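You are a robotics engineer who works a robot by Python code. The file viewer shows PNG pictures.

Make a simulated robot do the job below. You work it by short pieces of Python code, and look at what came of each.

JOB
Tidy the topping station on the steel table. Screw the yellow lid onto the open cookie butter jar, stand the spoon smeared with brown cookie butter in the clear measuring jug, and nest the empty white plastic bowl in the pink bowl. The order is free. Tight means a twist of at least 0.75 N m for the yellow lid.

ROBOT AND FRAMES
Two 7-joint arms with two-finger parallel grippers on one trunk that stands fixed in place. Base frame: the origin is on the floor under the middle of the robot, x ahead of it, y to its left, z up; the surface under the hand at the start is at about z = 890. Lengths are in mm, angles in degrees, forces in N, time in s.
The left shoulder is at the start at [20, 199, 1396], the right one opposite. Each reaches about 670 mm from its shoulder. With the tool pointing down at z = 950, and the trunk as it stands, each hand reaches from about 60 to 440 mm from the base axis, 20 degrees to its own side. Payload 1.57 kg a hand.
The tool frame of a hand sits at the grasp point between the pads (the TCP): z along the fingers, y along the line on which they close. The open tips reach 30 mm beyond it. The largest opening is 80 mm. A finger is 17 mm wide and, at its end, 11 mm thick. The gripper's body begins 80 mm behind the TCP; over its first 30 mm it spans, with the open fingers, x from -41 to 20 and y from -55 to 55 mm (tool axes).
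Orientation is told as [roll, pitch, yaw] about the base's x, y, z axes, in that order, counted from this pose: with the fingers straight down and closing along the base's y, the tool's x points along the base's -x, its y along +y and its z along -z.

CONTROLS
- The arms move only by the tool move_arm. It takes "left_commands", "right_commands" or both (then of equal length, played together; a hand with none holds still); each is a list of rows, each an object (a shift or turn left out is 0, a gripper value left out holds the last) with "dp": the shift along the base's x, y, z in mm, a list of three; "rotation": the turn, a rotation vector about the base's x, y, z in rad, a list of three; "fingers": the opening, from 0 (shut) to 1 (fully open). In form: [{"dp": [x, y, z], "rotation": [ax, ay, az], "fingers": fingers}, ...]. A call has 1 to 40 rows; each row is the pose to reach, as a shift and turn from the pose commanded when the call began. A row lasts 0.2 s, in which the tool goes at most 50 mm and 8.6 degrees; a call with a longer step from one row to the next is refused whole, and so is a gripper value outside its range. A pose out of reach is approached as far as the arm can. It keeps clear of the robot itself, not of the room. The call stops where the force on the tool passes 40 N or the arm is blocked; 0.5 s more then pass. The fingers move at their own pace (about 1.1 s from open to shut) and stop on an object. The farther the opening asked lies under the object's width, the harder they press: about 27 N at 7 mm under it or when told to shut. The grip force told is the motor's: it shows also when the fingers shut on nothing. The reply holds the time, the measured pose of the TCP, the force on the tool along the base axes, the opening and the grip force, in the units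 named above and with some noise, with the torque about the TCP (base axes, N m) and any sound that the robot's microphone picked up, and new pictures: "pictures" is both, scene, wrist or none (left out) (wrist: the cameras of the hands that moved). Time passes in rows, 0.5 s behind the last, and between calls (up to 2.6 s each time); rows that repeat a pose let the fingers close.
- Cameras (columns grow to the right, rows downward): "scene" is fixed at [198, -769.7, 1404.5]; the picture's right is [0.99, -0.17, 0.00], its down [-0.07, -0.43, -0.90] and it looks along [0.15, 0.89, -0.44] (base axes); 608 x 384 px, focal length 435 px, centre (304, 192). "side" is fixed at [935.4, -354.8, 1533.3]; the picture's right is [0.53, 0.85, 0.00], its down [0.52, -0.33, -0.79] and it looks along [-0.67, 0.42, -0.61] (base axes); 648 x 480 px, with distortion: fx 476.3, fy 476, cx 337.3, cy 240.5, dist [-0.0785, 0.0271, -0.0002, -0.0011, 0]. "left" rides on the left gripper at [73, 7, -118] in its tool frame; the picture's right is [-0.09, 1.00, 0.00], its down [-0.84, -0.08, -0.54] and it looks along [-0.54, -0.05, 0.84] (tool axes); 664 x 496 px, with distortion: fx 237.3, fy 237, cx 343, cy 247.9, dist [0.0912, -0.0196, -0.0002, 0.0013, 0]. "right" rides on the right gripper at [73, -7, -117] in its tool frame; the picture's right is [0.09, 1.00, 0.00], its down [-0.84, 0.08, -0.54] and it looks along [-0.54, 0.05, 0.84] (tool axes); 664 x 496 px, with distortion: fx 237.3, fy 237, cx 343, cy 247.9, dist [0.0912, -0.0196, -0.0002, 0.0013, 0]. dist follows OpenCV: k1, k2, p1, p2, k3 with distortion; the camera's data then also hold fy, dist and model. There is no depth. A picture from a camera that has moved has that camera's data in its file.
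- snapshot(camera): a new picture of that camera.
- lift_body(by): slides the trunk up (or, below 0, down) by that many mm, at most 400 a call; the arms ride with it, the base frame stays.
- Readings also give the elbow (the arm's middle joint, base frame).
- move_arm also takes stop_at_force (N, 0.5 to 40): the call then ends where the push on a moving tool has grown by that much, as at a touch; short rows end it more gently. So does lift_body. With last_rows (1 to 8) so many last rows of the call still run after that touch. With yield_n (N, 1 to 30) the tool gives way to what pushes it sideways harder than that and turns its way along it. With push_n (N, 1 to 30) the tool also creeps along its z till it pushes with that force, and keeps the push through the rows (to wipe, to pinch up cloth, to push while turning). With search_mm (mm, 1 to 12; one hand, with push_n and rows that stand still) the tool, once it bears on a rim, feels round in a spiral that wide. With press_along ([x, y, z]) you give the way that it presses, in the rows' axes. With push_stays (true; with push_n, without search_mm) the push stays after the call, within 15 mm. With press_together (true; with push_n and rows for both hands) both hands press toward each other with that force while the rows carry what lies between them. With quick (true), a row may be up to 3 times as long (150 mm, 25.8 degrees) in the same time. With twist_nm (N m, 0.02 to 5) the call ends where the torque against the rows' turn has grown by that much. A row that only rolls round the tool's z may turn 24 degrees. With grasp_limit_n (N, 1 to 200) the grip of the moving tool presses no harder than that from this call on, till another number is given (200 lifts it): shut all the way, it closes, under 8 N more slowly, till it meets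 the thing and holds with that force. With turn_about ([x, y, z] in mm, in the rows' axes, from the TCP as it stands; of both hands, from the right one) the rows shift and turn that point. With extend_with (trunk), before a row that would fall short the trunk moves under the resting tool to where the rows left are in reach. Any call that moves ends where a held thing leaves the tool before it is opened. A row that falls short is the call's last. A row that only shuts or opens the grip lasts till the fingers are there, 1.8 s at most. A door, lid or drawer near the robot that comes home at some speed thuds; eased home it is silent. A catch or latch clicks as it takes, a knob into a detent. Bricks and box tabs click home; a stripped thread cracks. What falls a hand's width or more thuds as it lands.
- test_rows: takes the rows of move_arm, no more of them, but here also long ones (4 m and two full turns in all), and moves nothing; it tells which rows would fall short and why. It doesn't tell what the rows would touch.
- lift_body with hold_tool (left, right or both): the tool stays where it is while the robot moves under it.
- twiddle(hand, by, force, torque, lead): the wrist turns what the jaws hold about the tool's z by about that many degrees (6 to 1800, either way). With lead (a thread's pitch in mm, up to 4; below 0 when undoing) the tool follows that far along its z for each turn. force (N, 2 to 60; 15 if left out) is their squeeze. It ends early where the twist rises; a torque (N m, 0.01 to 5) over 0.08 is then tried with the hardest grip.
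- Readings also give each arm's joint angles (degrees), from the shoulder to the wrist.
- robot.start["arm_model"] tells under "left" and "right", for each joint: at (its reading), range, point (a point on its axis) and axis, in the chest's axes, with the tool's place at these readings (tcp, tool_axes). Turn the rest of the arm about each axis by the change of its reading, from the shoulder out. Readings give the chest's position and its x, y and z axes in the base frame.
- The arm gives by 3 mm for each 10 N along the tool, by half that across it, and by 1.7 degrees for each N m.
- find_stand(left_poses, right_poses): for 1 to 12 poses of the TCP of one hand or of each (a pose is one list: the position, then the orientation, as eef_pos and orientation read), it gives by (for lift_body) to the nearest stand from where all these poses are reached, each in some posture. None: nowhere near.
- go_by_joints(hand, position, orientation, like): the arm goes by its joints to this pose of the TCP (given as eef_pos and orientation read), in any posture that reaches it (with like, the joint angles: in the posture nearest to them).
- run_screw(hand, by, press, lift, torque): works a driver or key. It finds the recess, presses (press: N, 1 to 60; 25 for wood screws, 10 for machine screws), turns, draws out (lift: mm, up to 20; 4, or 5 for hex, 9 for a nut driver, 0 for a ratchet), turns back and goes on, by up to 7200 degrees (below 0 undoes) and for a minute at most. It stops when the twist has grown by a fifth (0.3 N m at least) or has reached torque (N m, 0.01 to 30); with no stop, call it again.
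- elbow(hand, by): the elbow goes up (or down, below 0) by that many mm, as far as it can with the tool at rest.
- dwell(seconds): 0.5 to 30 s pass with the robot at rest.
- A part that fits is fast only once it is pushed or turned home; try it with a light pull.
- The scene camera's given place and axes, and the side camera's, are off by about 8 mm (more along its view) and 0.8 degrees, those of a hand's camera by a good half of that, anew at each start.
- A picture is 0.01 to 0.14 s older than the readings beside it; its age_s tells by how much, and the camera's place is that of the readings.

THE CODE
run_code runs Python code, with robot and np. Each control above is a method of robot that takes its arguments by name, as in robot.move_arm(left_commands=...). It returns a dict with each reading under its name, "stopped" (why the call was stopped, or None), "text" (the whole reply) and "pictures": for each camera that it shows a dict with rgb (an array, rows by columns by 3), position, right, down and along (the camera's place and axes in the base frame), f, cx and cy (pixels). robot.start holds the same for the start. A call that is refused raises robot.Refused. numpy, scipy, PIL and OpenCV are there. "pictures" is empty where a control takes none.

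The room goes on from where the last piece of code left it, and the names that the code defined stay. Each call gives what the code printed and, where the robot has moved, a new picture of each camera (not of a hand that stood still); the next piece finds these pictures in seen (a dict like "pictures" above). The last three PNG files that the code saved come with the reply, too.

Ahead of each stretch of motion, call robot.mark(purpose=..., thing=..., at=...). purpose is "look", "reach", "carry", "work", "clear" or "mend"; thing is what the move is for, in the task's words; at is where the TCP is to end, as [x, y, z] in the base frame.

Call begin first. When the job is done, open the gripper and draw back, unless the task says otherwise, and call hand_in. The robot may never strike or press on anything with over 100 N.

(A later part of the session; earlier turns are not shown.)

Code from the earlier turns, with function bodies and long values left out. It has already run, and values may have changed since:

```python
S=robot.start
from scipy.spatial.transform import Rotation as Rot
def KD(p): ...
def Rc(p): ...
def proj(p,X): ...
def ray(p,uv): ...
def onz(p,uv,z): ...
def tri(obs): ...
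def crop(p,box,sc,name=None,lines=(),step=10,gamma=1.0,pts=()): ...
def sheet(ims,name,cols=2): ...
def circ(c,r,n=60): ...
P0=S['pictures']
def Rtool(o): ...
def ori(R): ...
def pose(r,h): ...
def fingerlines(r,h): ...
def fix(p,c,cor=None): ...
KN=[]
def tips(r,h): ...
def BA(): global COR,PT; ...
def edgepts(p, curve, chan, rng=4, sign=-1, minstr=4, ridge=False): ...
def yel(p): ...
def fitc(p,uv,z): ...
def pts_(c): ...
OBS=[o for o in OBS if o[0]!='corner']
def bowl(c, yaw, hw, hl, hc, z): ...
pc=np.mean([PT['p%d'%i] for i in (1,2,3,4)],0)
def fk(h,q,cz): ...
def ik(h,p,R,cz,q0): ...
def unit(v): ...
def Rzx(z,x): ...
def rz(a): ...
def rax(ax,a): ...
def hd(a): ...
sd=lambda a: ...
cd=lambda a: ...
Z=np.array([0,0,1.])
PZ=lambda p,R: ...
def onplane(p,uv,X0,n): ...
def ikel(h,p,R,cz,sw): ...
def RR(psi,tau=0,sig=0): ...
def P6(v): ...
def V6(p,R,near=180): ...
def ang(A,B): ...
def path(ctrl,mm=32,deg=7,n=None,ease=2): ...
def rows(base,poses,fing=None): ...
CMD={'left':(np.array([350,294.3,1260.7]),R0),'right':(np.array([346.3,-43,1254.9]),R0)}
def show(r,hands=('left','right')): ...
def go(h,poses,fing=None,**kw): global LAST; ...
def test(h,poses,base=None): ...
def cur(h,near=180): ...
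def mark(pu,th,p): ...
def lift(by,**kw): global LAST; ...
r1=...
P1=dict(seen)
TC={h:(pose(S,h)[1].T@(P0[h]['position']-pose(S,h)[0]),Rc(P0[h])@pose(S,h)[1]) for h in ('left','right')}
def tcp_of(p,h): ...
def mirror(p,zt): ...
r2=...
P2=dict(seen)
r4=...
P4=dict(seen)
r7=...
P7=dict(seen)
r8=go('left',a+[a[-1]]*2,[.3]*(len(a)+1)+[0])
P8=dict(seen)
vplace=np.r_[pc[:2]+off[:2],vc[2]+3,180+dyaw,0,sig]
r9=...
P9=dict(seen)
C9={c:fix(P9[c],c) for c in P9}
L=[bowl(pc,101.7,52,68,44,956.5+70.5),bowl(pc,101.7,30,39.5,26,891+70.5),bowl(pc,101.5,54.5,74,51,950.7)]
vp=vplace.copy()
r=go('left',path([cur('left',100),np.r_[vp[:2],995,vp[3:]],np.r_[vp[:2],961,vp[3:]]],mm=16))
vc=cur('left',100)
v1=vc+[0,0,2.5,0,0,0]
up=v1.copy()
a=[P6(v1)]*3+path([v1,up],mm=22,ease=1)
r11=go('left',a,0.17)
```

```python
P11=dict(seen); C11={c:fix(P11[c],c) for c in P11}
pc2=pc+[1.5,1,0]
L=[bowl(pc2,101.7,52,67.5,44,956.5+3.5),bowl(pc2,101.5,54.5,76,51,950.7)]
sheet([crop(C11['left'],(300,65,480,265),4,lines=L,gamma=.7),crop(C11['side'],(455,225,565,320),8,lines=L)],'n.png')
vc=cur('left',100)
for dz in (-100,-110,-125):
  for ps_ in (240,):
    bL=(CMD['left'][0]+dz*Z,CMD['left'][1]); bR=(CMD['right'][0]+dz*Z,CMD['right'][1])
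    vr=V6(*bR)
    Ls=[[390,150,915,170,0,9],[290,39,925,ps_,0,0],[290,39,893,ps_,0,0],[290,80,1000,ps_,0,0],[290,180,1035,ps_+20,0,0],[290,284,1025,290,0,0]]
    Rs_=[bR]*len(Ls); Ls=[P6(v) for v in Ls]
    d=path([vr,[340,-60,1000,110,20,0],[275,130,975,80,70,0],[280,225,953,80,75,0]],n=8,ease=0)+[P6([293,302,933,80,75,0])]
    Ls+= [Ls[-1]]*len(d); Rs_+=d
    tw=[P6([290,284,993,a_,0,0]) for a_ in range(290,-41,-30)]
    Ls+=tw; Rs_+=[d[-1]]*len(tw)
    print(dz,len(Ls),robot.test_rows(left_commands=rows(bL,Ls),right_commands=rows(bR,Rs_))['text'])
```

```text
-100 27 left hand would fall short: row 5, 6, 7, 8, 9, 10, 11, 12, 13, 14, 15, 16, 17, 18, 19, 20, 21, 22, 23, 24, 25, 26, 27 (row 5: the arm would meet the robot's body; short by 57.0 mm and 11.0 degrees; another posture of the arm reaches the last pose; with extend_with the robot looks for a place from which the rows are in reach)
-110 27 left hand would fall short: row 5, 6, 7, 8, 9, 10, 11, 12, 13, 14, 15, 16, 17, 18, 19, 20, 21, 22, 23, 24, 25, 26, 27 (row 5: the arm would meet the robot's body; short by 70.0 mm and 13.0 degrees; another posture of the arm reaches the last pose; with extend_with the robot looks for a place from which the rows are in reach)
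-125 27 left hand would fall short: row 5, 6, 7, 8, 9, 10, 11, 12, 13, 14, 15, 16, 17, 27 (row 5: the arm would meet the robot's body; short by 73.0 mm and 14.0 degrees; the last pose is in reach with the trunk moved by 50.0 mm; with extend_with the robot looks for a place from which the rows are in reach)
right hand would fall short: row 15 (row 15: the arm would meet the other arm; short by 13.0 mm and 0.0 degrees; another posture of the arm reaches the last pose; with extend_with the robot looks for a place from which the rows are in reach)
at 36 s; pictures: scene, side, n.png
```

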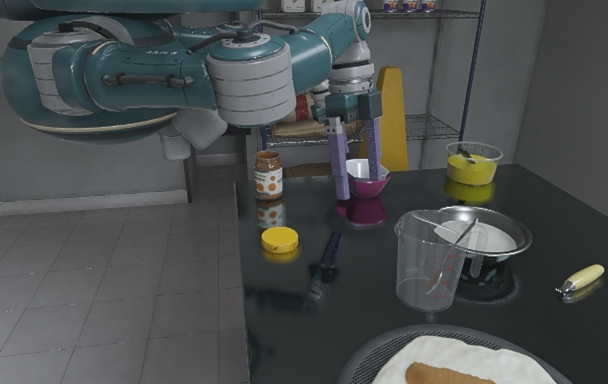

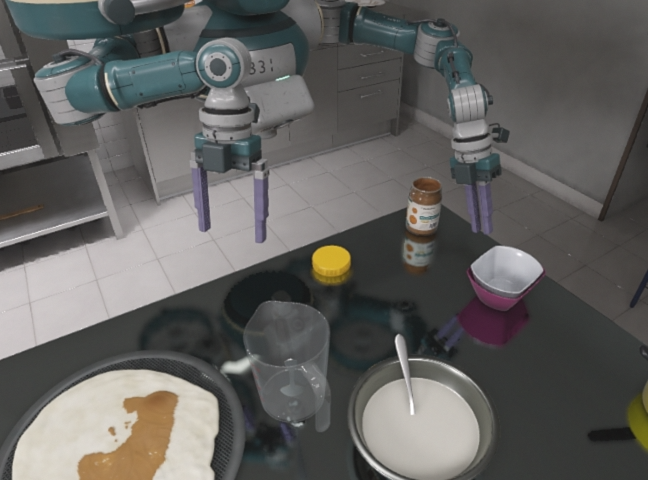

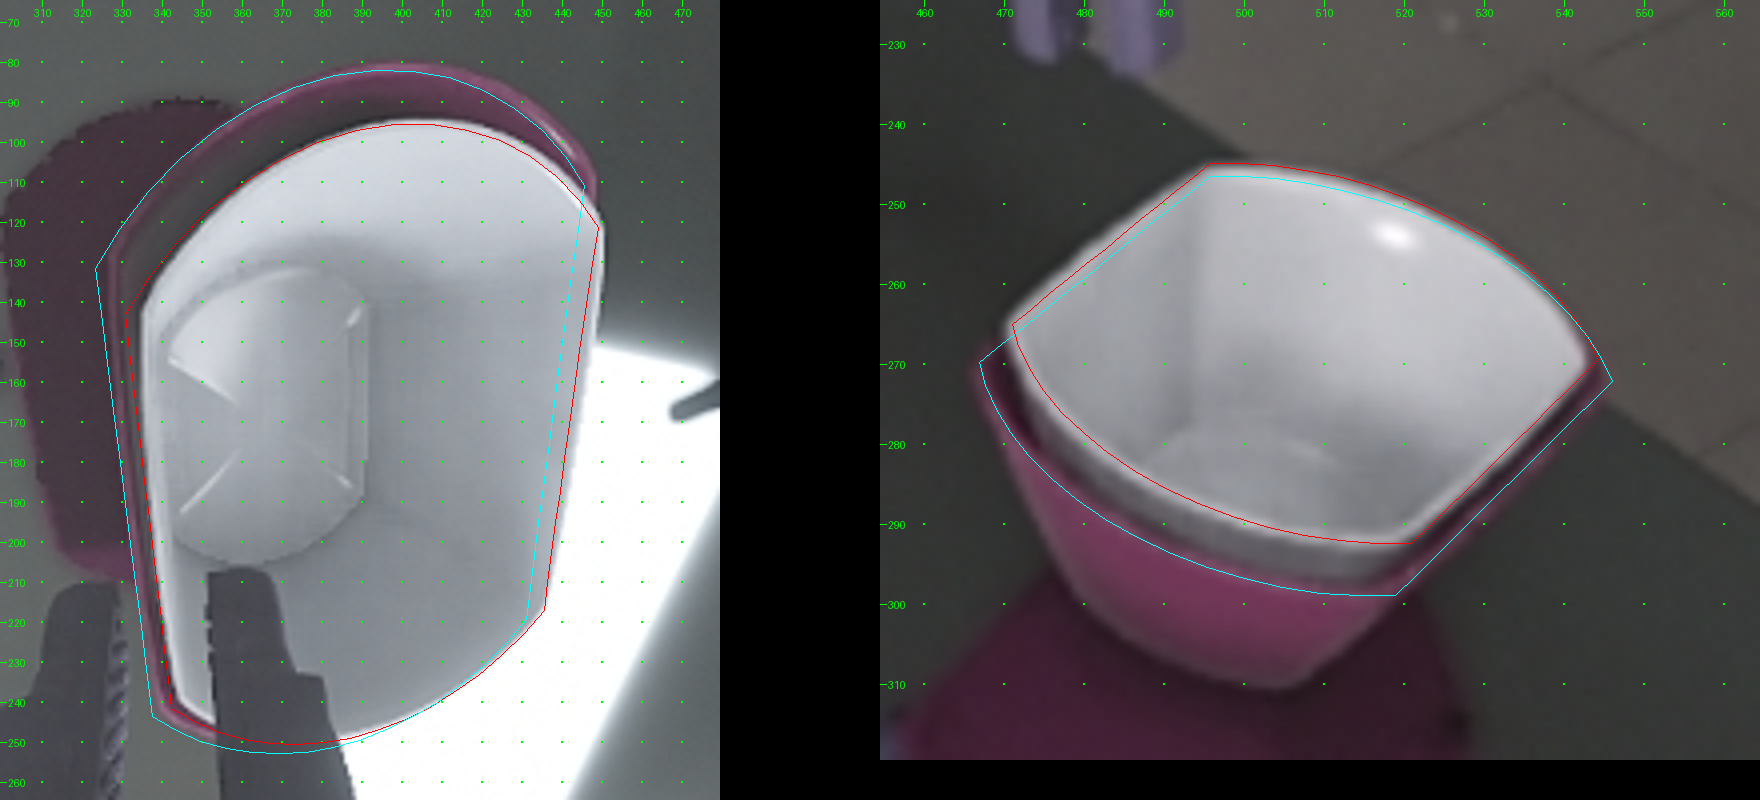

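View /workdir/runs/start0/n.png

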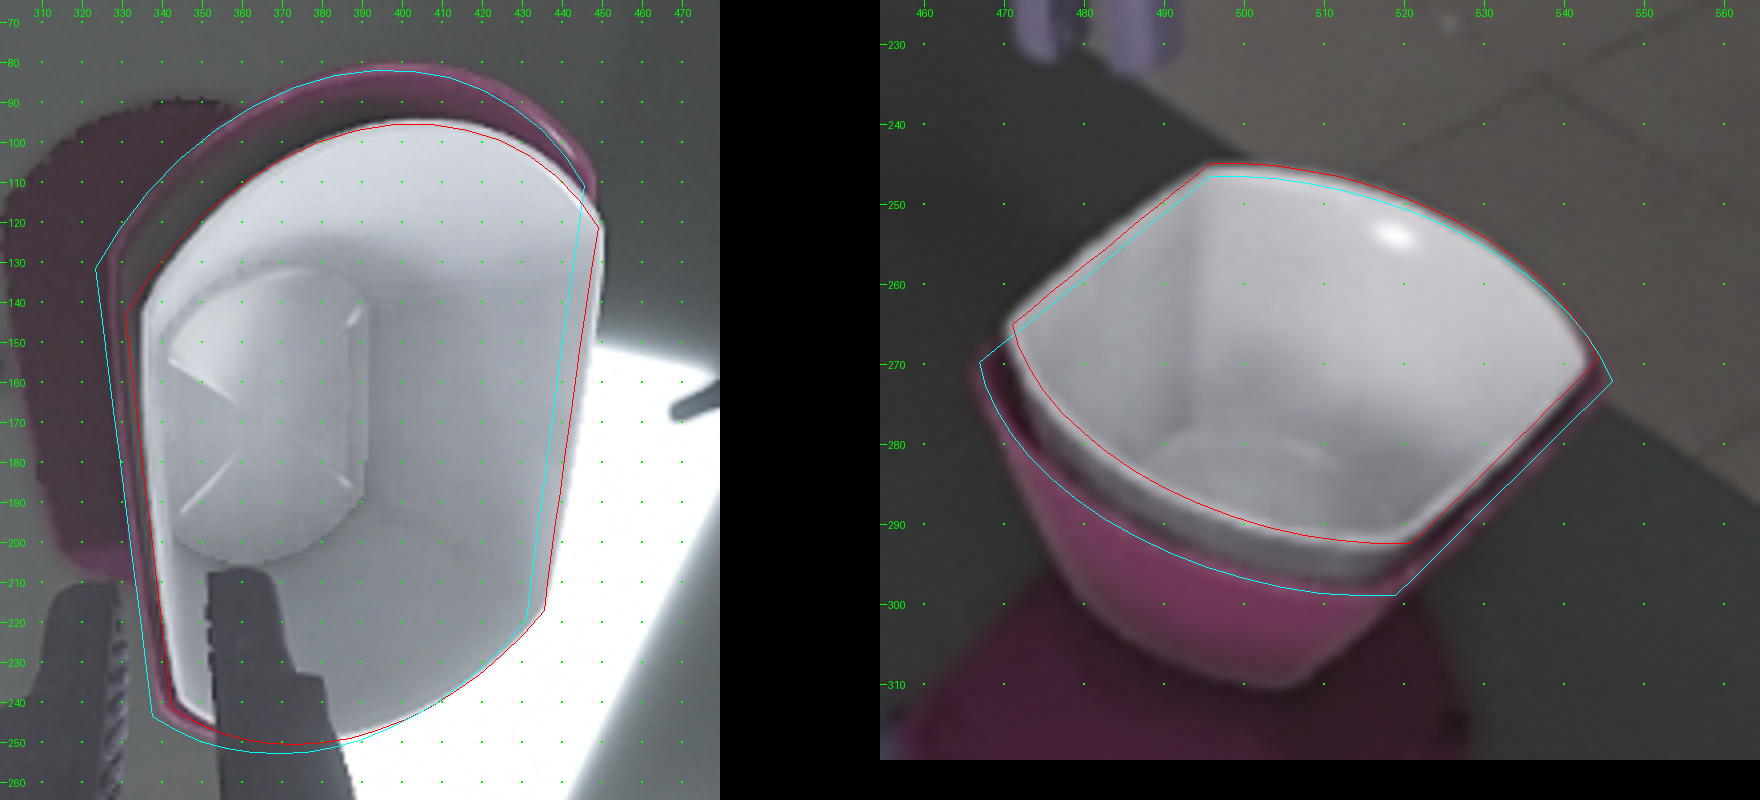

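```python
import re
def short(t): return re.sub(r'; (another posture|with extend|the last pose)[^)]*','',t).replace('\n',' | ')
for dz in (-50,-70,-90,-110):
  for p1_,p2_ in ((240,290),(200,250),(180,200)):
    bL=(CMD['left'][0]+dz*Z,CMD['left'][1]); bR=(CMD['right'][0]+dz*Z,CMD['right'][1])
    Ls=[[390,150,1025+dz,170,0,9],[290,39,925,p1_,0,0],[290,39,893,p1_,0,0],[305,110,990,p1_,0,0],[310,195,1020,(p1_+p2_)/2,0,0],[290,284,1020,p2_,0,0]]
    Ls=[P6(v) for v in Ls]+[P6([290,284,993,a_,0,0]) for a_ in range(p2_,-31,-40)]
    print(dz,p1_,p2_,len(Ls),short(robot.test_rows(left_commands=rows(bL,Ls))['text']))
  vr=V6(*bR)
  for az,tl in ((70,15),(70,25),(80,15),(80,25)):
    zt=RR(az,90-tl)[:,2]; tip=np.array([290,284,945])+zt*15
    d=path([vr,[340,-60,1000,110,20,0],np.r_[tip-zt*170,az,85-tl,0],np.r_[tip-zt*70,az,90-tl,0]],n=8,ease=0)+[P6(np.r_[tip,az,90-tl,0])]
    print('   R',dz,az,tl,short(robot.test_rows(right_commands=rows(bR,d))['text']))
```

```text
-50 240 290 15 left hand would fall short: row 6, 7, 8 (row 6: joint 7 at its end (1 is at the shoulder); short by 10.0 mm and 34.0 degrees)
-50 200 250 14 every row is in reach
-50 180 200 12 every row is in reach
   R -50 70 15 every row is in reach
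   R -50 70 25 right hand would fall short: row 7, 8, 9 (row 7: the arm would meet the robot's body; short by 62.0 mm and 10.0 degrees)
   R -50 80 15 every row is in reach
   R -50 80 25 every row is in reach
-70 240 290 15 left hand would fall short: row 6, 7, 8 (row 6: joint 7 at its end (1 is at the shoulder); short by 10.0 mm and 34.0 degrees)
-70 200 250 14 every row is in reach
-70 180 200 12 every row is in reach
   R -70 70 15 right hand would fall short: row 7, 8, 9 (row 7: the arm would meet the robot's body; short by 38.0 mm and 7.0 degrees)
   R -70 70 25 right hand would fall short: row 7, 8, 9 (row 7: the arm would meet the robot's body; short by 57.0 mm and 9.0 degrees)
   R -70 80 15 every row is in reach
   R -70 80 25 every row is in reach
-90 240 290 15 left hand would fall short: row 6, 8 (row 6: the arm would meet the robot's body; short by 70.0 mm and 257.0 degrees)
-90 200 250 14 left hand would fall short: row 6 (row 6: the arm would meet the robot's body; short by 78.0 mm and 22.0 degrees)
-90 180 200 12 left hand would fall short: row 6 (row 6: the arm would meet the robot's body; short by 56.0 mm and 6.0 degrees)
   R -90 70 15 right hand would fall short: row 7, 8, 9 (row 7: the arm would meet the robot's body; short by 56.0 mm and 10.0 degrees)
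   R -90 70 25 right hand would fall short: row 7, 8, 9 (row 7: the arm would meet the robot's body; short by 43.0 mm and 7.0 degrees)
   R -90 80 15 every row is in reach
   R -90 80 25 every row is in reach
-110 240 290 15 left hand would fall short: row 5, 6, 7, 8, 9, 10, 11, 12, 13, 14, 15 (row 5: the arm would meet the robot's body; short by 18.0 mm and 5.0 degrees)
-110 200 250 14 left hand would fall short: row 5, 6, 7, 8, 9, 10, 11, 12, 13, 14 (row 5: the arm would meet the robot's body; short by 38.0 mm and 10.0 degrees)
-110 180 200 12 left hand would fall short: row 5, 6, 7, 8, 9, 10, 11, 12 (row 5: the arm would meet the robot's body; short by 24.0 mm and 3.0 degrees)
   R -110 70 15 right hand would fall short: row 7, 8, 9 (row 7: the arm would meet the robot's body; short by 58.0 mm and 10.0 degrees)
   R -110 70 25 right hand would fall short: row 7, 8, 9 (row 7: the arm would meet the robot's body; short by 22.0 mm and 4.0 degrees)
   R -110 80 15 every row is in reach
   R -110 80 25 every row is in reach
at 36 s; pictures: scene, side
```

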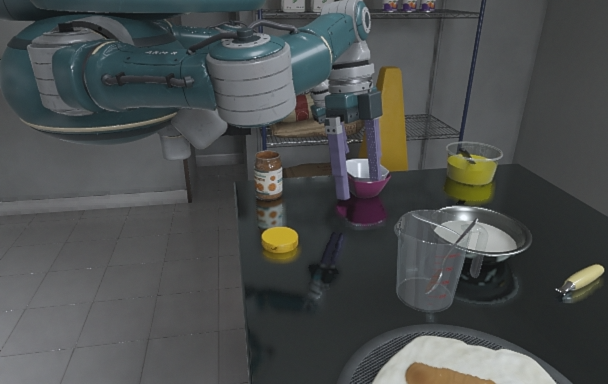

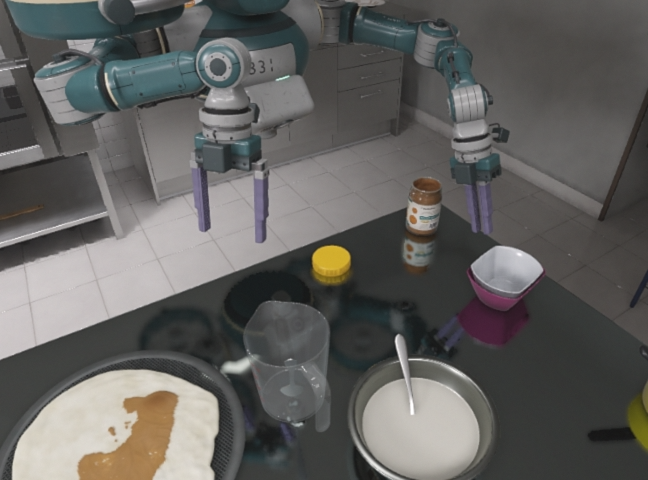

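```python
for dz in (-50,-60):
 for az,tl,zg in ((80,15,940),(82,12,940)):
  for p1_,p2_ in ((220,250),(240,270)):
    bL=(CMD['left'][0]+dz*Z,CMD['left'][1]); bR=(CMD['right'][0]+dz*Z,CMD['right'][1]); vr=V6(*bR)
    Ls=[[390,150,1025+dz,170,0,9],[290,39,925,p1_,0,0],[290,39,893,p1_,0,0],[305,110,990,p1_,0,0],[310,195,1020,(p1_+p2_)/2,0,0],[290,284,1020,p2_,0,0]]
    Ls=[P6(v) for v in Ls]; Rs_=[bR]*len(Ls)
    zt=RR(az,90-tl)[:,2]; tip=np.array([290,284,zg])+zt*15
    d=path([vr,[340,-60,1000,110,20,0],np.r_[tip-zt*170,az,85-tl,0],np.r_[tip-zt*70,az,90-tl,0]],n=8,ease=0)+[P6(np.r_[tip,az,90-tl,0])]
    Ls+=[Ls[-1]]*len(d); Rs_+=d
    tw=[P6([290,284,991,a_,0,0]) for a_ in range(p2_,-91,-20)]
    Ls+=tw; Rs_+=[d[-1]]*len(tw)
    print(dz,az,tl,p1_,p2_,len(Ls),short(robot.test_rows(left_commands=rows(bL,Ls),right_commands=rows(bR,Rs_))['text']))
```

```text
-50 80 15 220 250 33 left hand would fall short: row 31, 32, 33 (row 31: joint 7 at its end (1 is at the shoulder); short by 2.0 mm and 12.0 degrees)
-50 80 15 240 270 34 left hand would fall short: row 32, 33, 34 (row 32: joint 7 at its end (1 is at the shoulder); short by 1.0 mm and 13.0 degrees)
-50 82 12 220 250 33 left hand would fall short: row 31, 32, 33 (row 31: joint 7 at its end (1 is at the shoulder); short by 2.0 mm and 12.0 degrees) | right hand would fall short: row 15 (row 15: the arm would meet the robot's body; short by 9.0 mm and 0.0 degrees)
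-50 82 12 240 270 34 left hand would fall short: row 32, 33, 34 (row 32: joint 7 at its end (1 is at the shoulder); short by 1.0 mm and 13.0 degrees) | right hand would fall short: row 15 (row 15: the arm would meet the robot's body; short by 12.0 mm and 0.0 degrees)
-60 80 15 220 250 33 left hand would fall short: row 31, 32, 33 (row 31: joint 7 at its end (1 is at the shoulder); short by 0.0 mm and 13.0 degrees)
-60 80 15 240 270 34 left hand would fall short: row 32, 33, 34 (row 32: joint 7 at its end (1 is at the shoulder); short by 1.0 mm and 13.0 degrees)
-60 82 12 220 250 33 left hand would fall short: row 31, 32, 33 (row 31: joint 7 at its end (1 is at the shoulder); short by 0.0 mm and 13.0 degrees)
-60 82 12 240 270 34 left hand would fall short: row 32, 33, 34 (row 32: joint 7 at its end (1 is at the shoulder); short by 1.0 mm and 13.0 degrees) | right hand would fall short: row 15 (row 15: the arm would meet the robot's body; short by 7.0 mm and 0.0 degrees)
at 36 s; pictures: scene, side
```

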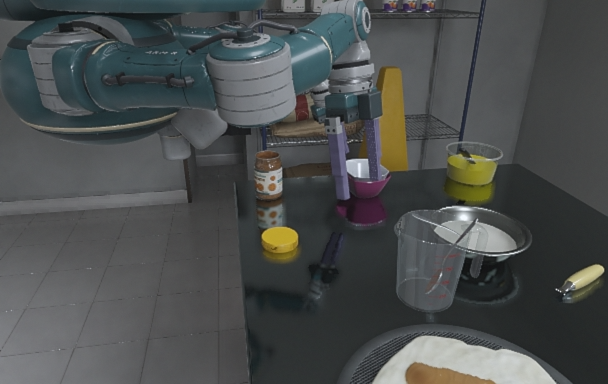

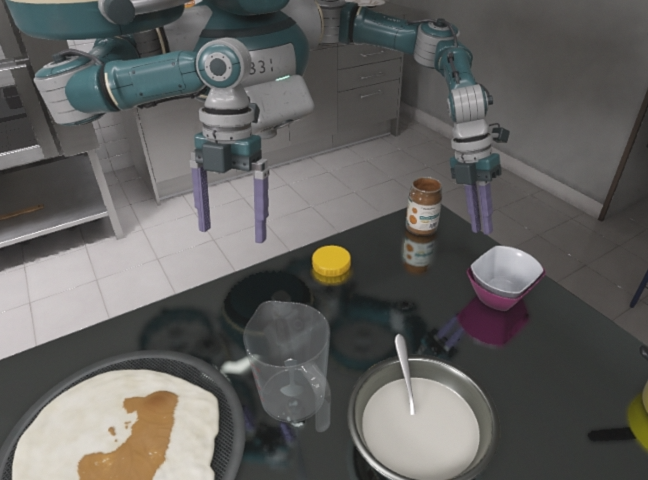

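```python
PSL=220
vc=cur('left',100)
vpre=[289.8,39,922+60,PSL,0,0]
a=path([vc,[410,190,1050,150,0,10],vpre],mm=36,deg=8)
t=test('left',a)
if 'every row' in t['text']:
    mark('reach','yellow lid',P6(vpre)[0]-60*Z)
    r=go('left',a,list(np.minimum(1,np.linspace(.25,1.4,len(a)))))
    if not r['stopped']: r12=lift(-60)
```

```text
17 every row is in reach
t 40.3 stopped None chest [-0.5, -0.0, 1306.1]
left [291.4, 39.0, 1013.2] [-0.1, 0.0, 39.9] F [-0.6, -0.1, -0.4] T [-0.01, 0.0, 0.0] open 79.9 0.0 q [71.9, 19.9, -88.7, 103.7, 72.3, -89.2, 123.5] el [240.2, 258.1, 1233.7]
{"left joints allow a turn about the tool's z of": [300.0, -50.0]}
  err [1.6 0.  1.2] 0.14
t 41.6 stopped None chest [0.5, -0.1, 1247.7]
left [291.2, 38.8, 952.5] [0.0, 0.0, 39.9] F [0.1, -1.0, -0.4] T [-0.04, 0.0, 0.02] open 79.9 0.1 q [72.5, 20.0, -89.6, 103.6, 72.7, -88.4, 123.6] el [242.0, 259.0, 1175.9]
right [386.0, -186.7, 1089.8] [-0.1, -10.3, -49.8] F [-1.6, -0.3, -0.4] T [-0.03, -0.03, -0.02] open 79.7 0.0 q [91.1, 38.1, -80.2, 95.2, -98.3, 103.4, -74.9] el [222.1, -326.6, 1255.6]
at 42 s; pictures: scene, right, left, side
```

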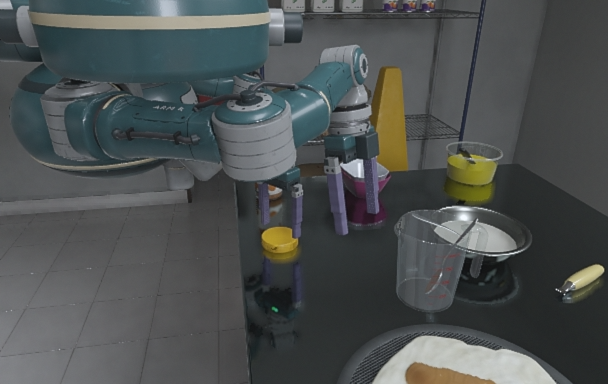

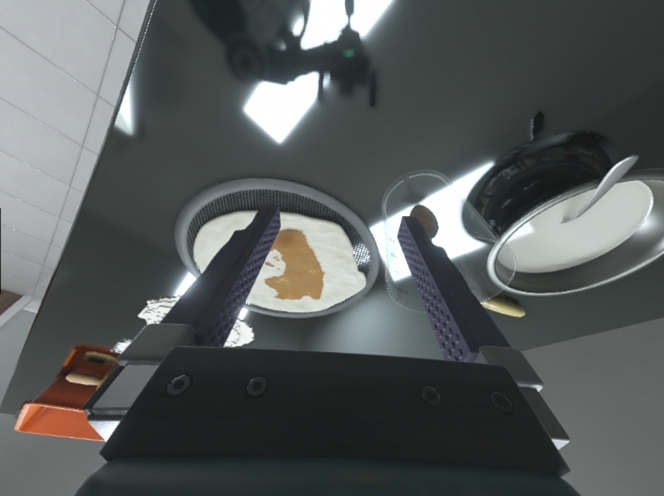

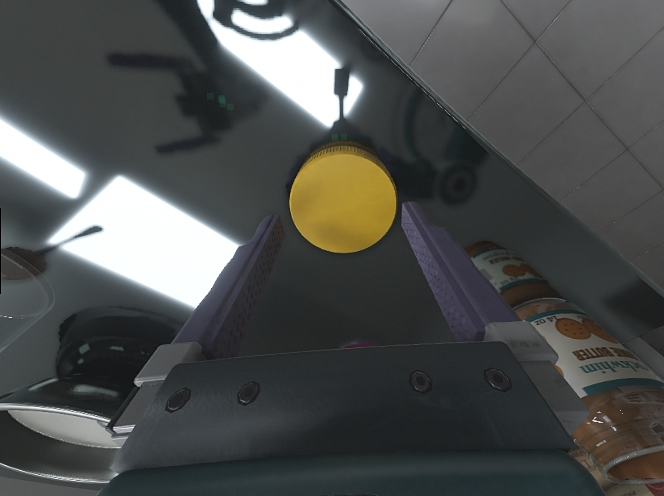

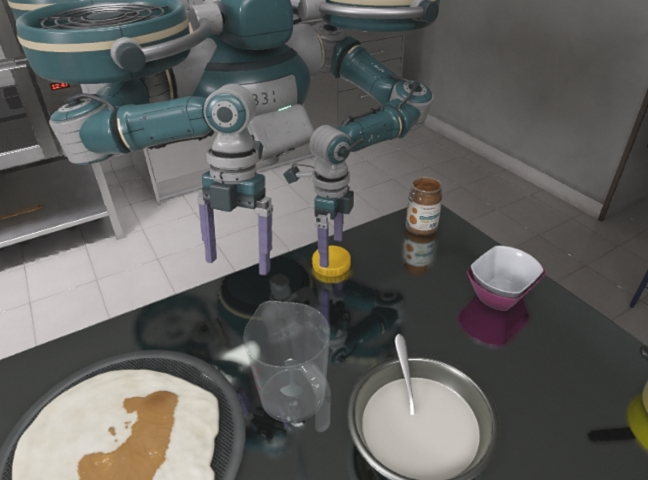

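```python
P12=dict(seen)
for h,prs in (('left',[(S,P0),(r1,P1),(r7,P7),(r8,P8),(r9,P9),(r11,P11),(r12,P12)]),('right',[(S,P0),(r1,P1),(r2,P2),(r4,P4),(r12,P12)])):
    T=np.array([pose(r,h)[1].T@(P[h]['position']-pose(r,h)[0]) for r,P in prs]); print(h,T.round(1).tolist(),T.mean(0))
    Rm=Rot.from_matrix([Rc(P[h])@pose(r,h)[1] for r,P in prs]).mean().as_matrix()
    TC[h]=(T.mean(0),Rm)
KN=KN[:8]
for h,uvs in {'left':[(279,214.5),(285,235.5),(402.3,202.3),(401,224)],'right':[(279,205),(280,227.5),(402,216),(397,237)]}.items():
    p,R=tcp_of(P0[h],h)
    for t,uv in zip([(8.2,-41.4,30),(-8.2,-41.4,30),(8.2,41.4,30),(-8.2,41.4,30)],uvs): KN.append((p+R@np.array(t),h,P0[h],np.array(uv),1.0))
def lidfit(P,c0,z,skip=None):
    Cx=fix(P,'left'); e,i=edgepts(Cx,circ([c0[0],c0[1],z],38.3),yel(Cx),rng=6,minstr=3)
    X=onz(Cx,e,z); n=(X[:,:2]-c0[:2]); far=((Cx['position'][:2]-X[:,:2])*n).sum(1)<0
    v,sd_=fitc(Cx,e[far],z); return v,sd_,proj(Cx,[v[0],v[1],z])[0],e[far]
for P in (P1,P7,P8,P12):
    v,sd_,uv,e=lidfit(P['left'],np.array([290,39.]),908.5); print(v,sd_)
    OBS.append(('lid','left',P['left'],uv,.8))
s=BA(); lid=PT['lid']; jar=PT['jar']
for P in (P0,P1,P7,P8,P12):
    v,sd_,uv,e=lidfit(P['left'],np.array([290,39.]),lid[2]); print(v,sd_)
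p,R=tcp_of(P12['left'],'left'); print('tcp',p,CMD['left'][0],'lid in tool',(np.r_[v[:2],lid[2]]-p)@R)
C12={c:fix(P12[c],c) for c in P12}
crop(C12['left'],(255,130,435,270),7,'o.png',lines=[circ([v[0],v[1],lid[2]],v[2]),circ([v[0],v[1],890.5],v[2])],pts=e,gamma=.8)
```

```text
left [[73.0, 5.8, -119.4], [73.9, 6.7, -117.3], [72.2, 6.6, -117.0], [73.9, 5.6, -118.2], [74.4, 6.8, -116.7], [74.2, 5.6, -118.3], [71.2, 6.1, -118.5]] [  73.25    6.18 -117.91]
right [[73.2, -6.9, -116.4], [71.4, -7.2, -116.9], [72.9, -6.3, -115.5], [74.7, -6.4, -116.1], [72.9, -6.6, -115.9]] [  73.03   -6.7  -116.15]
[289.96  42.12  38.61] 0.166370360150518
[289.95  39.27  38.62] 0.2338939448065653
[289.81  40.04  38.39] 0.2625497648629177
[290.15  39.54  38.46] 0.16833402760659943
rms 0.5383625359550162
scene [-0.52 -0.53  0.09  0.96  1.88 -2.41]
side [-0.5  -0.19 -0.15  0.58  4.95 -4.1 ]
left [ 0.14 -0.22 -0.46  1.04  0.71  0.14]
right [ 0.12 -0.35  0.2   0.72  0.01 -0.95]
jar [ 290.04  284.26 1007.42]
jugbot [ 530.21 -180.87  892.05]
lid [290.1   39.04 909.08]
p1 [503.48 205.78 951.06]
p2 [609.53 226.72 950.55]
p3 [589.61 328.63 952.76]
p4 [483.15 305.44 953.29]
sp_end [ 254.8  -303.74  892.55]
sp_neck [ 349.76 -235.17  896.74]
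sp_tip [ 394.63 -200.25  903.43]
w1 [315.58 108.27 957.78]
w2 [402.76 107.67 957.01]
w3 [404.28 210.89 957.3 ]
w4 [315.64 211.05 957.44]
[290.09  39.04  38.77] 0.322161195990029
[290.21  42.54  38.65] 0.18232245856853735
[290.13  38.66  38.66] 0.23882165158864416
[289.95  39.32  38.43] 0.2647619203729271
[290.79  39.54  38.63] 0.1773019756593401
tcp [293.    39.71 953.04] [289.8  39.  952. ] lid in tool [ 1.77  1.39 43.97]
at 42 s; pictures: o.png
```

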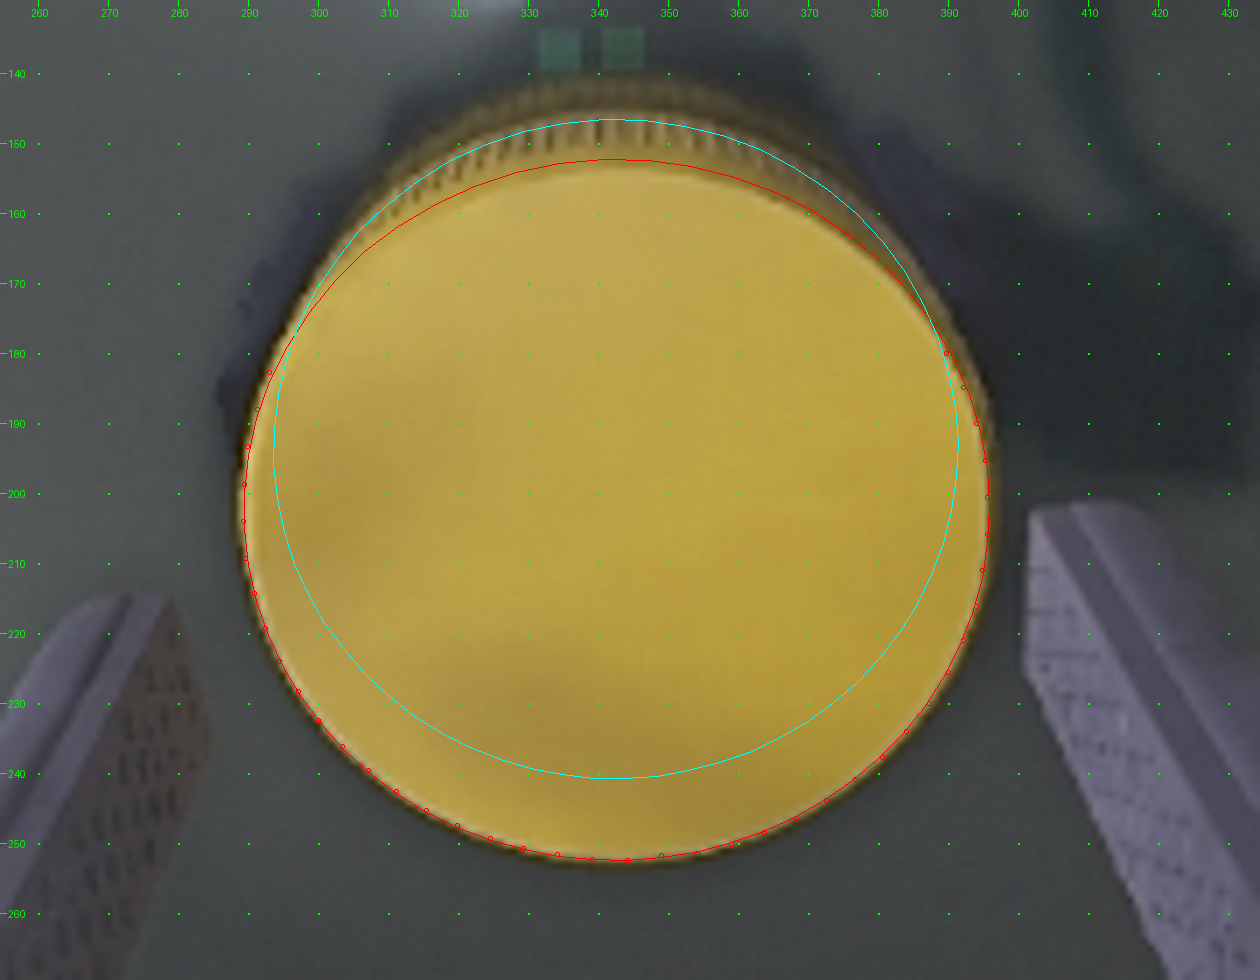

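```python
def lid_in_tool(P,z):
    p,R=tcp_of(P,'left'); v,sd_,uv,e=lidfit(P,p[:2],z); v,sd_,uv,e=lidfit(P,v[:2],z)
    return (np.r_[v[:2],z]-p)@R,v,p,R
vc=cur('left',220); d=np.r_[v[:2]-p[:2],0]
mark('reach','yellow lid',np.r_[lid[:2],923])
r=go('left',path([vc,vc+np.r_[d[:2],-4,0,0,0],vc+np.r_[d[:2],-10.5,0,0,0]],mm=5,ease=0),pictures='wrist')
lt,v,p,R=lid_in_tool(r['pictures']['left'],lid[2]); print(lt,v,p)
if abs(lt[1])<.8 and abs(lt[0])<1.5:
    vc=cur('left',220); d=R@np.r_[lt[:2],0]*.8
    r13=go('left',path([vc,vc+np.r_[d[:2],-3,0,0,0],vc+np.r_[d[:2],-(lt[2]-14.5),0,0,0]],mm=3.5,ease=0),stop_at_force=4,pictures='wrist')
    print(lid_in_tool(r13['pictures']['left'],lid[2])[:3])
```

```text
t 42.5 stopped None chest [0.5, -0.1, 1247.7]
left [290.3, 39.4, 943.1] [0.0, 0.0, 39.9] F [-0.2, -0.2, 1.0] T [0.0, 0.0, 0.01] open 79.9 0.1 q [71.2, 20.0, -90.4, 103.2, 71.3, -87.4, 123.6] el [241.5, 255.1, 1173.6]
{"left joints allow a turn about the tool's z of": [300.0, -50.0]}
  err [2.71 0.57 1.6 ] 0.1
[ 0.39 -0.06 33.58] [290.23  39.74  38.56] [290.47  40.1  942.66]
t 44.1 stopped None chest [0.5, -0.1, 1247.7]
left [289.6, 39.0, 924.6] [0.0, 0.0, 39.9] F [-1.0, -0.1, 0.2] T [0.02, 0.01, -0.01] open 79.9 0.0 q [69.0, 19.3, -91.9, 100.9, 68.7, -85.2, 122.6] el [237.9, 252.8, 1163.5]
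{"left joints allow a turn about the tool's z of": [300.0, -70.0]}
  err [2.22 0.41 2.18] 0.1
(array([ 0.46,  0.11, 14.17]), array([289.76,  38.7 ,  38.28]), array([290.16,  38.91, 923.25]))
at 44 s; pictures: scene, left, side
```

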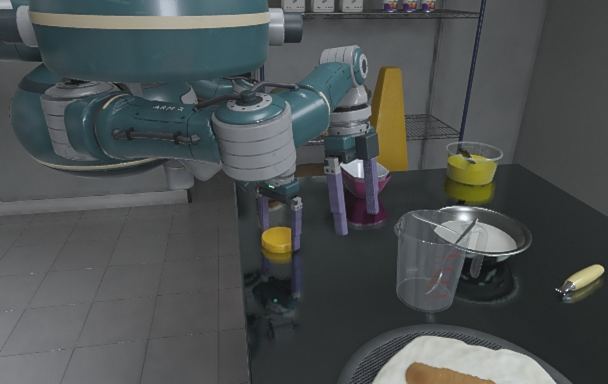

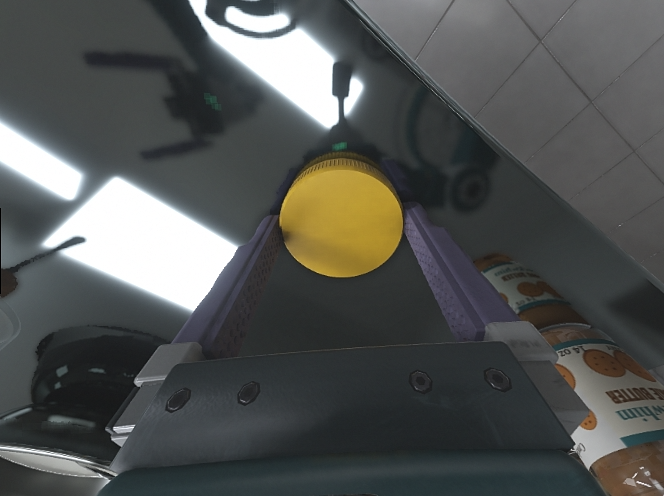

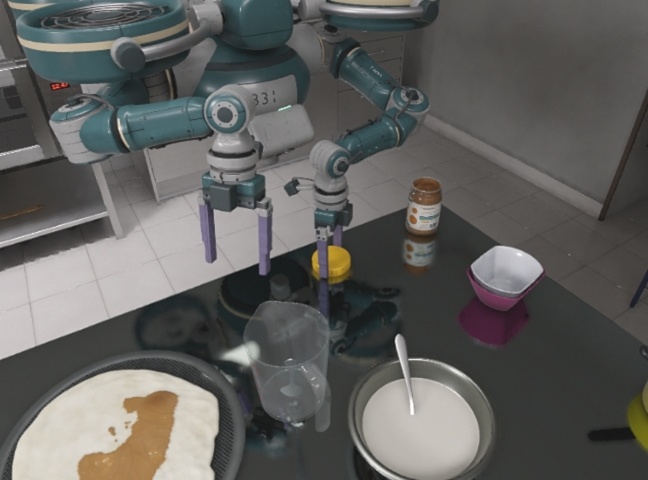

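```python
CMD['left']=(np.array([289.5,39,923.5]),CMD['left'][1])
r14=go('left',[CMD['left']],0.0,pictures='wrist')
LT,v,p,R=lid_in_tool(r14['pictures']['left'],lid[2]); print(LT,v,p)
vc=cur('left',220)
for PS2 in (290,275,260):
    vab=[jar[0],jar[1],1022,PS2,0,0]
    a=path([vc,[292,42,1000,225,0,0],[315,150,1032,245,0,0],vab],mm=30,deg=7)
    t=test('left',a)
    if 'every row' in t['text']: break
print([(round(np.linalg.norm((q[0]-jar)[:2])),round(q[0][2]-33)) for q in a])
if 'every row' in t['text'] and 70<r14['left_opening']<79:
    mark('carry','yellow lid',a[-1][0])
    r15=go('left',a)
```

```text
t 45.2 stopped None chest [0.5, -0.1, 1247.7]
left [289.5, 39.0, 924.6] [0.0, 0.0, 39.9] F [0.6, 0.5, -0.2] T [0.0, -0.01, 0.0] open 77.4 26.2 q [69.0, 19.3, -91.9, 100.9, 68.7, -85.2, 122.6] el [237.9, 252.8, 1163.5]
{'left_mean force': [-0.18, 0.14, -0.03], 'right_mean force': [0.25, -0.06, 0.08], "left joints allow a turn about the tool's z of": [300.0, -70.0]}
  err [0.  0.  1.1] 0.1
[ 0.08 -0.22 14.17] [290.27  38.67  38.41] [290.17  38.91 923.25]
15 every row is in reach
[(245, 900), (243, 920), (238, 949), (229, 977), (212, 1000), (187, 1014), (159, 1019), (133, 1022), (109, 1023), (86, 1023), (64, 1022), (42, 1022), (21, 1020), (7, 1019), (0, 1019)]
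t 47.0 stopped stopped in row 7 (left hand): the held thing left the tool; the commanded pose is now the measured one chest [-1.1, 0.5, 1246.4]
left [303.0, 109.3, 1049.6] [-0.1, 0.0, 58.2] F [0.2, -0.5, -0.3] T [0.01, -0.01, -0.02] open 44.9 0.0 q [82.5, 35.4, -77.9, 113.5, 87.3, -99.5, 135.5] el [228.4, 317.3, 1223.7]
{"left joints allow a turn about the tool's z of": [300.0, -30.0], 'stopped in row 7 (left hand)': 'the held thing left the tool; the commanded pose is now the measured one'}
  err [  12.96 -174.96   -2.4 ] 51.8
at 47 s; pictures: scene, left, side
```

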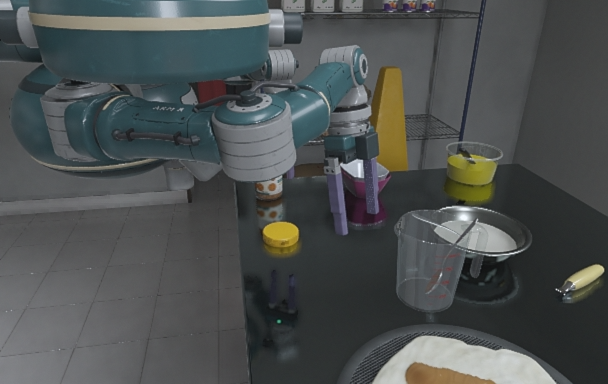

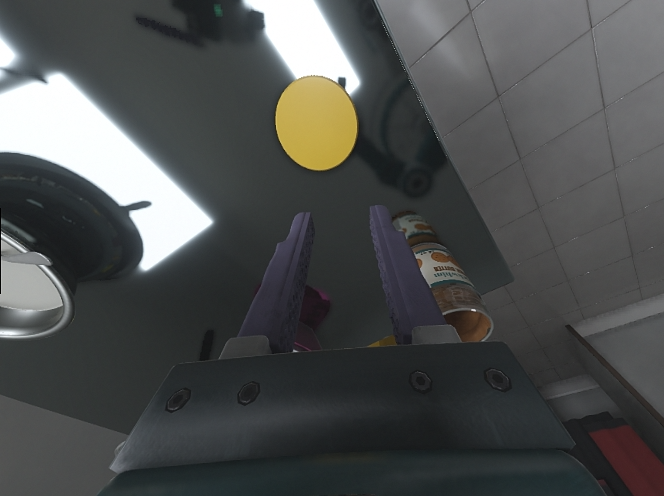

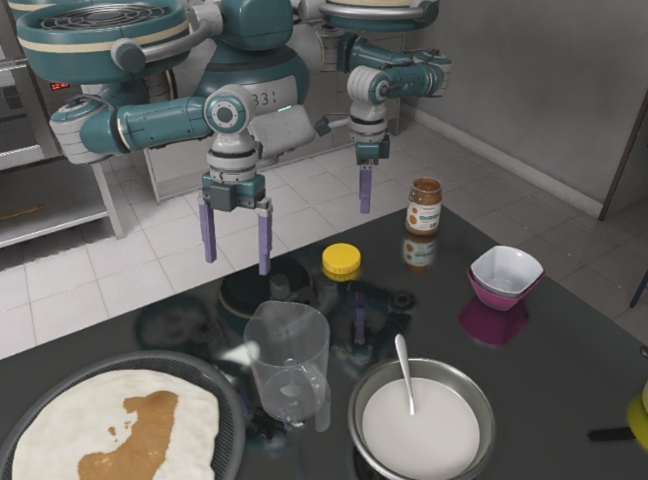

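```python
P15=dict(seen); C15={c:fix(P15[c],c) for c in P15}
print(r14['text']); print(r15['text'])
c0=onz(C15['left'],(317,123),909)[0]
e,i=edgepts(C15['left'],circ(c0,38.3),yel(C15['left']),rng=6); v,_=fitc(C15['left'],e,909); print(v,_)
e2,i=edgepts(C15['side'],circ([v[0],v[1],909],38.3),yel(C15['side']),rng=2.5); cv=proj(C15['side'],[v[0],v[1],909])[0]; print(fitc(C15['side'],e2[e2[:,1]<cv[1]+1],909))
lid2=np.r_[v[:2],909]
sheet([crop(r13['pictures']['left'],(245,135,440,295),5,gamma=.7),crop(r14['pictures']['left'],(245,135,440,295),5,gamma=.7),crop(C15['left'],(255,60,385,190),6),crop(C15['side'],(305,225,385,295),10)],'p.png')
```

```text
time_s: 45.2
left_eef_pos: [289.5, 39.0, 924.6]
left_orientation: [0.0, 0.0, 39.9]
left_wrist_force: [0.6, 0.5, -0.2]
left_mean force: [-0.18, 0.14, -0.03]
left_wrist_torque: [0.0, -0.01, 0.0]
left_opening: 77.4
left_finger_force: 26.2
left_joint angles: [69.0, 19.3, -91.9, 100.9, 68.7, -85.2, 122.6]
left_elbow: [237.9, 252.8, 1163.5]
right_eef_pos: [386.0, -186.7, 1089.7]
right_orientation: [-0.1, -10.3, -49.8]
right_wrist_force: [0.3, -0.6, -0.3]
right_mean force: [0.25, -0.06, 0.08]
right_wrist_torque: [0.02, 0.03, 0.0]
right_opening: 79.7
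right_finger_force: 0.1
right_joint angles: [91.1, 38.1, -80.2, 95.3, -98.3, 103.4, -74.9]
right_elbow: [222.1, -326.6, 1255.6]
left joints allow a turn about the tool's z of: [300.0, -70.0]
trunk travel left (down, up): [-620.0, 620.0]
chest position: [0.5, -0.1, 1247.7]
chest axes: [[1.0, 0.0, 0.0], [0.0, 1.0, 0.0], [0.0, 0.0, 1.0]]
time_s: 47.0
left_eef_pos: [303.0, 109.3, 1049.6]
left_orientation: [-0.1, 0.0, 58.2]
left_wrist_force: [0.2, -0.5, -0.3]
left_wrist_torque: [0.01, -0.01, -0.02]
left_opening: 44.9
left_finger_force: 0.0
left_joint angles: [82.5, 35.4, -77.9, 113.5, 87.3, -99.5, 135.5]
left_elbow: [228.4, 317.3, 1223.7]
right_eef_pos: [386.0, -186.9, 1089.8]
right_orientation: [-0.1, -10.3, -49.8]
right_wrist_force: [0.1, -0.4, 0.0]
right_wrist_torque: [0.0, 0.0, -0.01]
right_opening: 79.7
right_finger_force: 0.0
right_joint angles: [91.2, 38.1, -80.1, 95.2, -98.2, 103.5, -74.9]
right_elbow: [222.1, -326.6, 1255.6]
left joints allow a turn about the tool's z of: [300.0, -30.0]
trunk travel left (down, up): [-621.0, 619.0]
chest position: [-1.1, 0.5, 1246.4]
chest axes: [[1.0, 0.0, 0.0001], [0.0, 1.0, -0.0002], [-0.0001, 0.0002, 1.0]]
stopped in row 7 (left hand): the held thing left the tool; the commanded pose is now the measured one
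[296.16  60.37  38.65] 0.29079918715624176
(array([295.14,  61.44,  38.25]), np.float64(0.3343935707126998))
at 47 s; pictures: p.png
```

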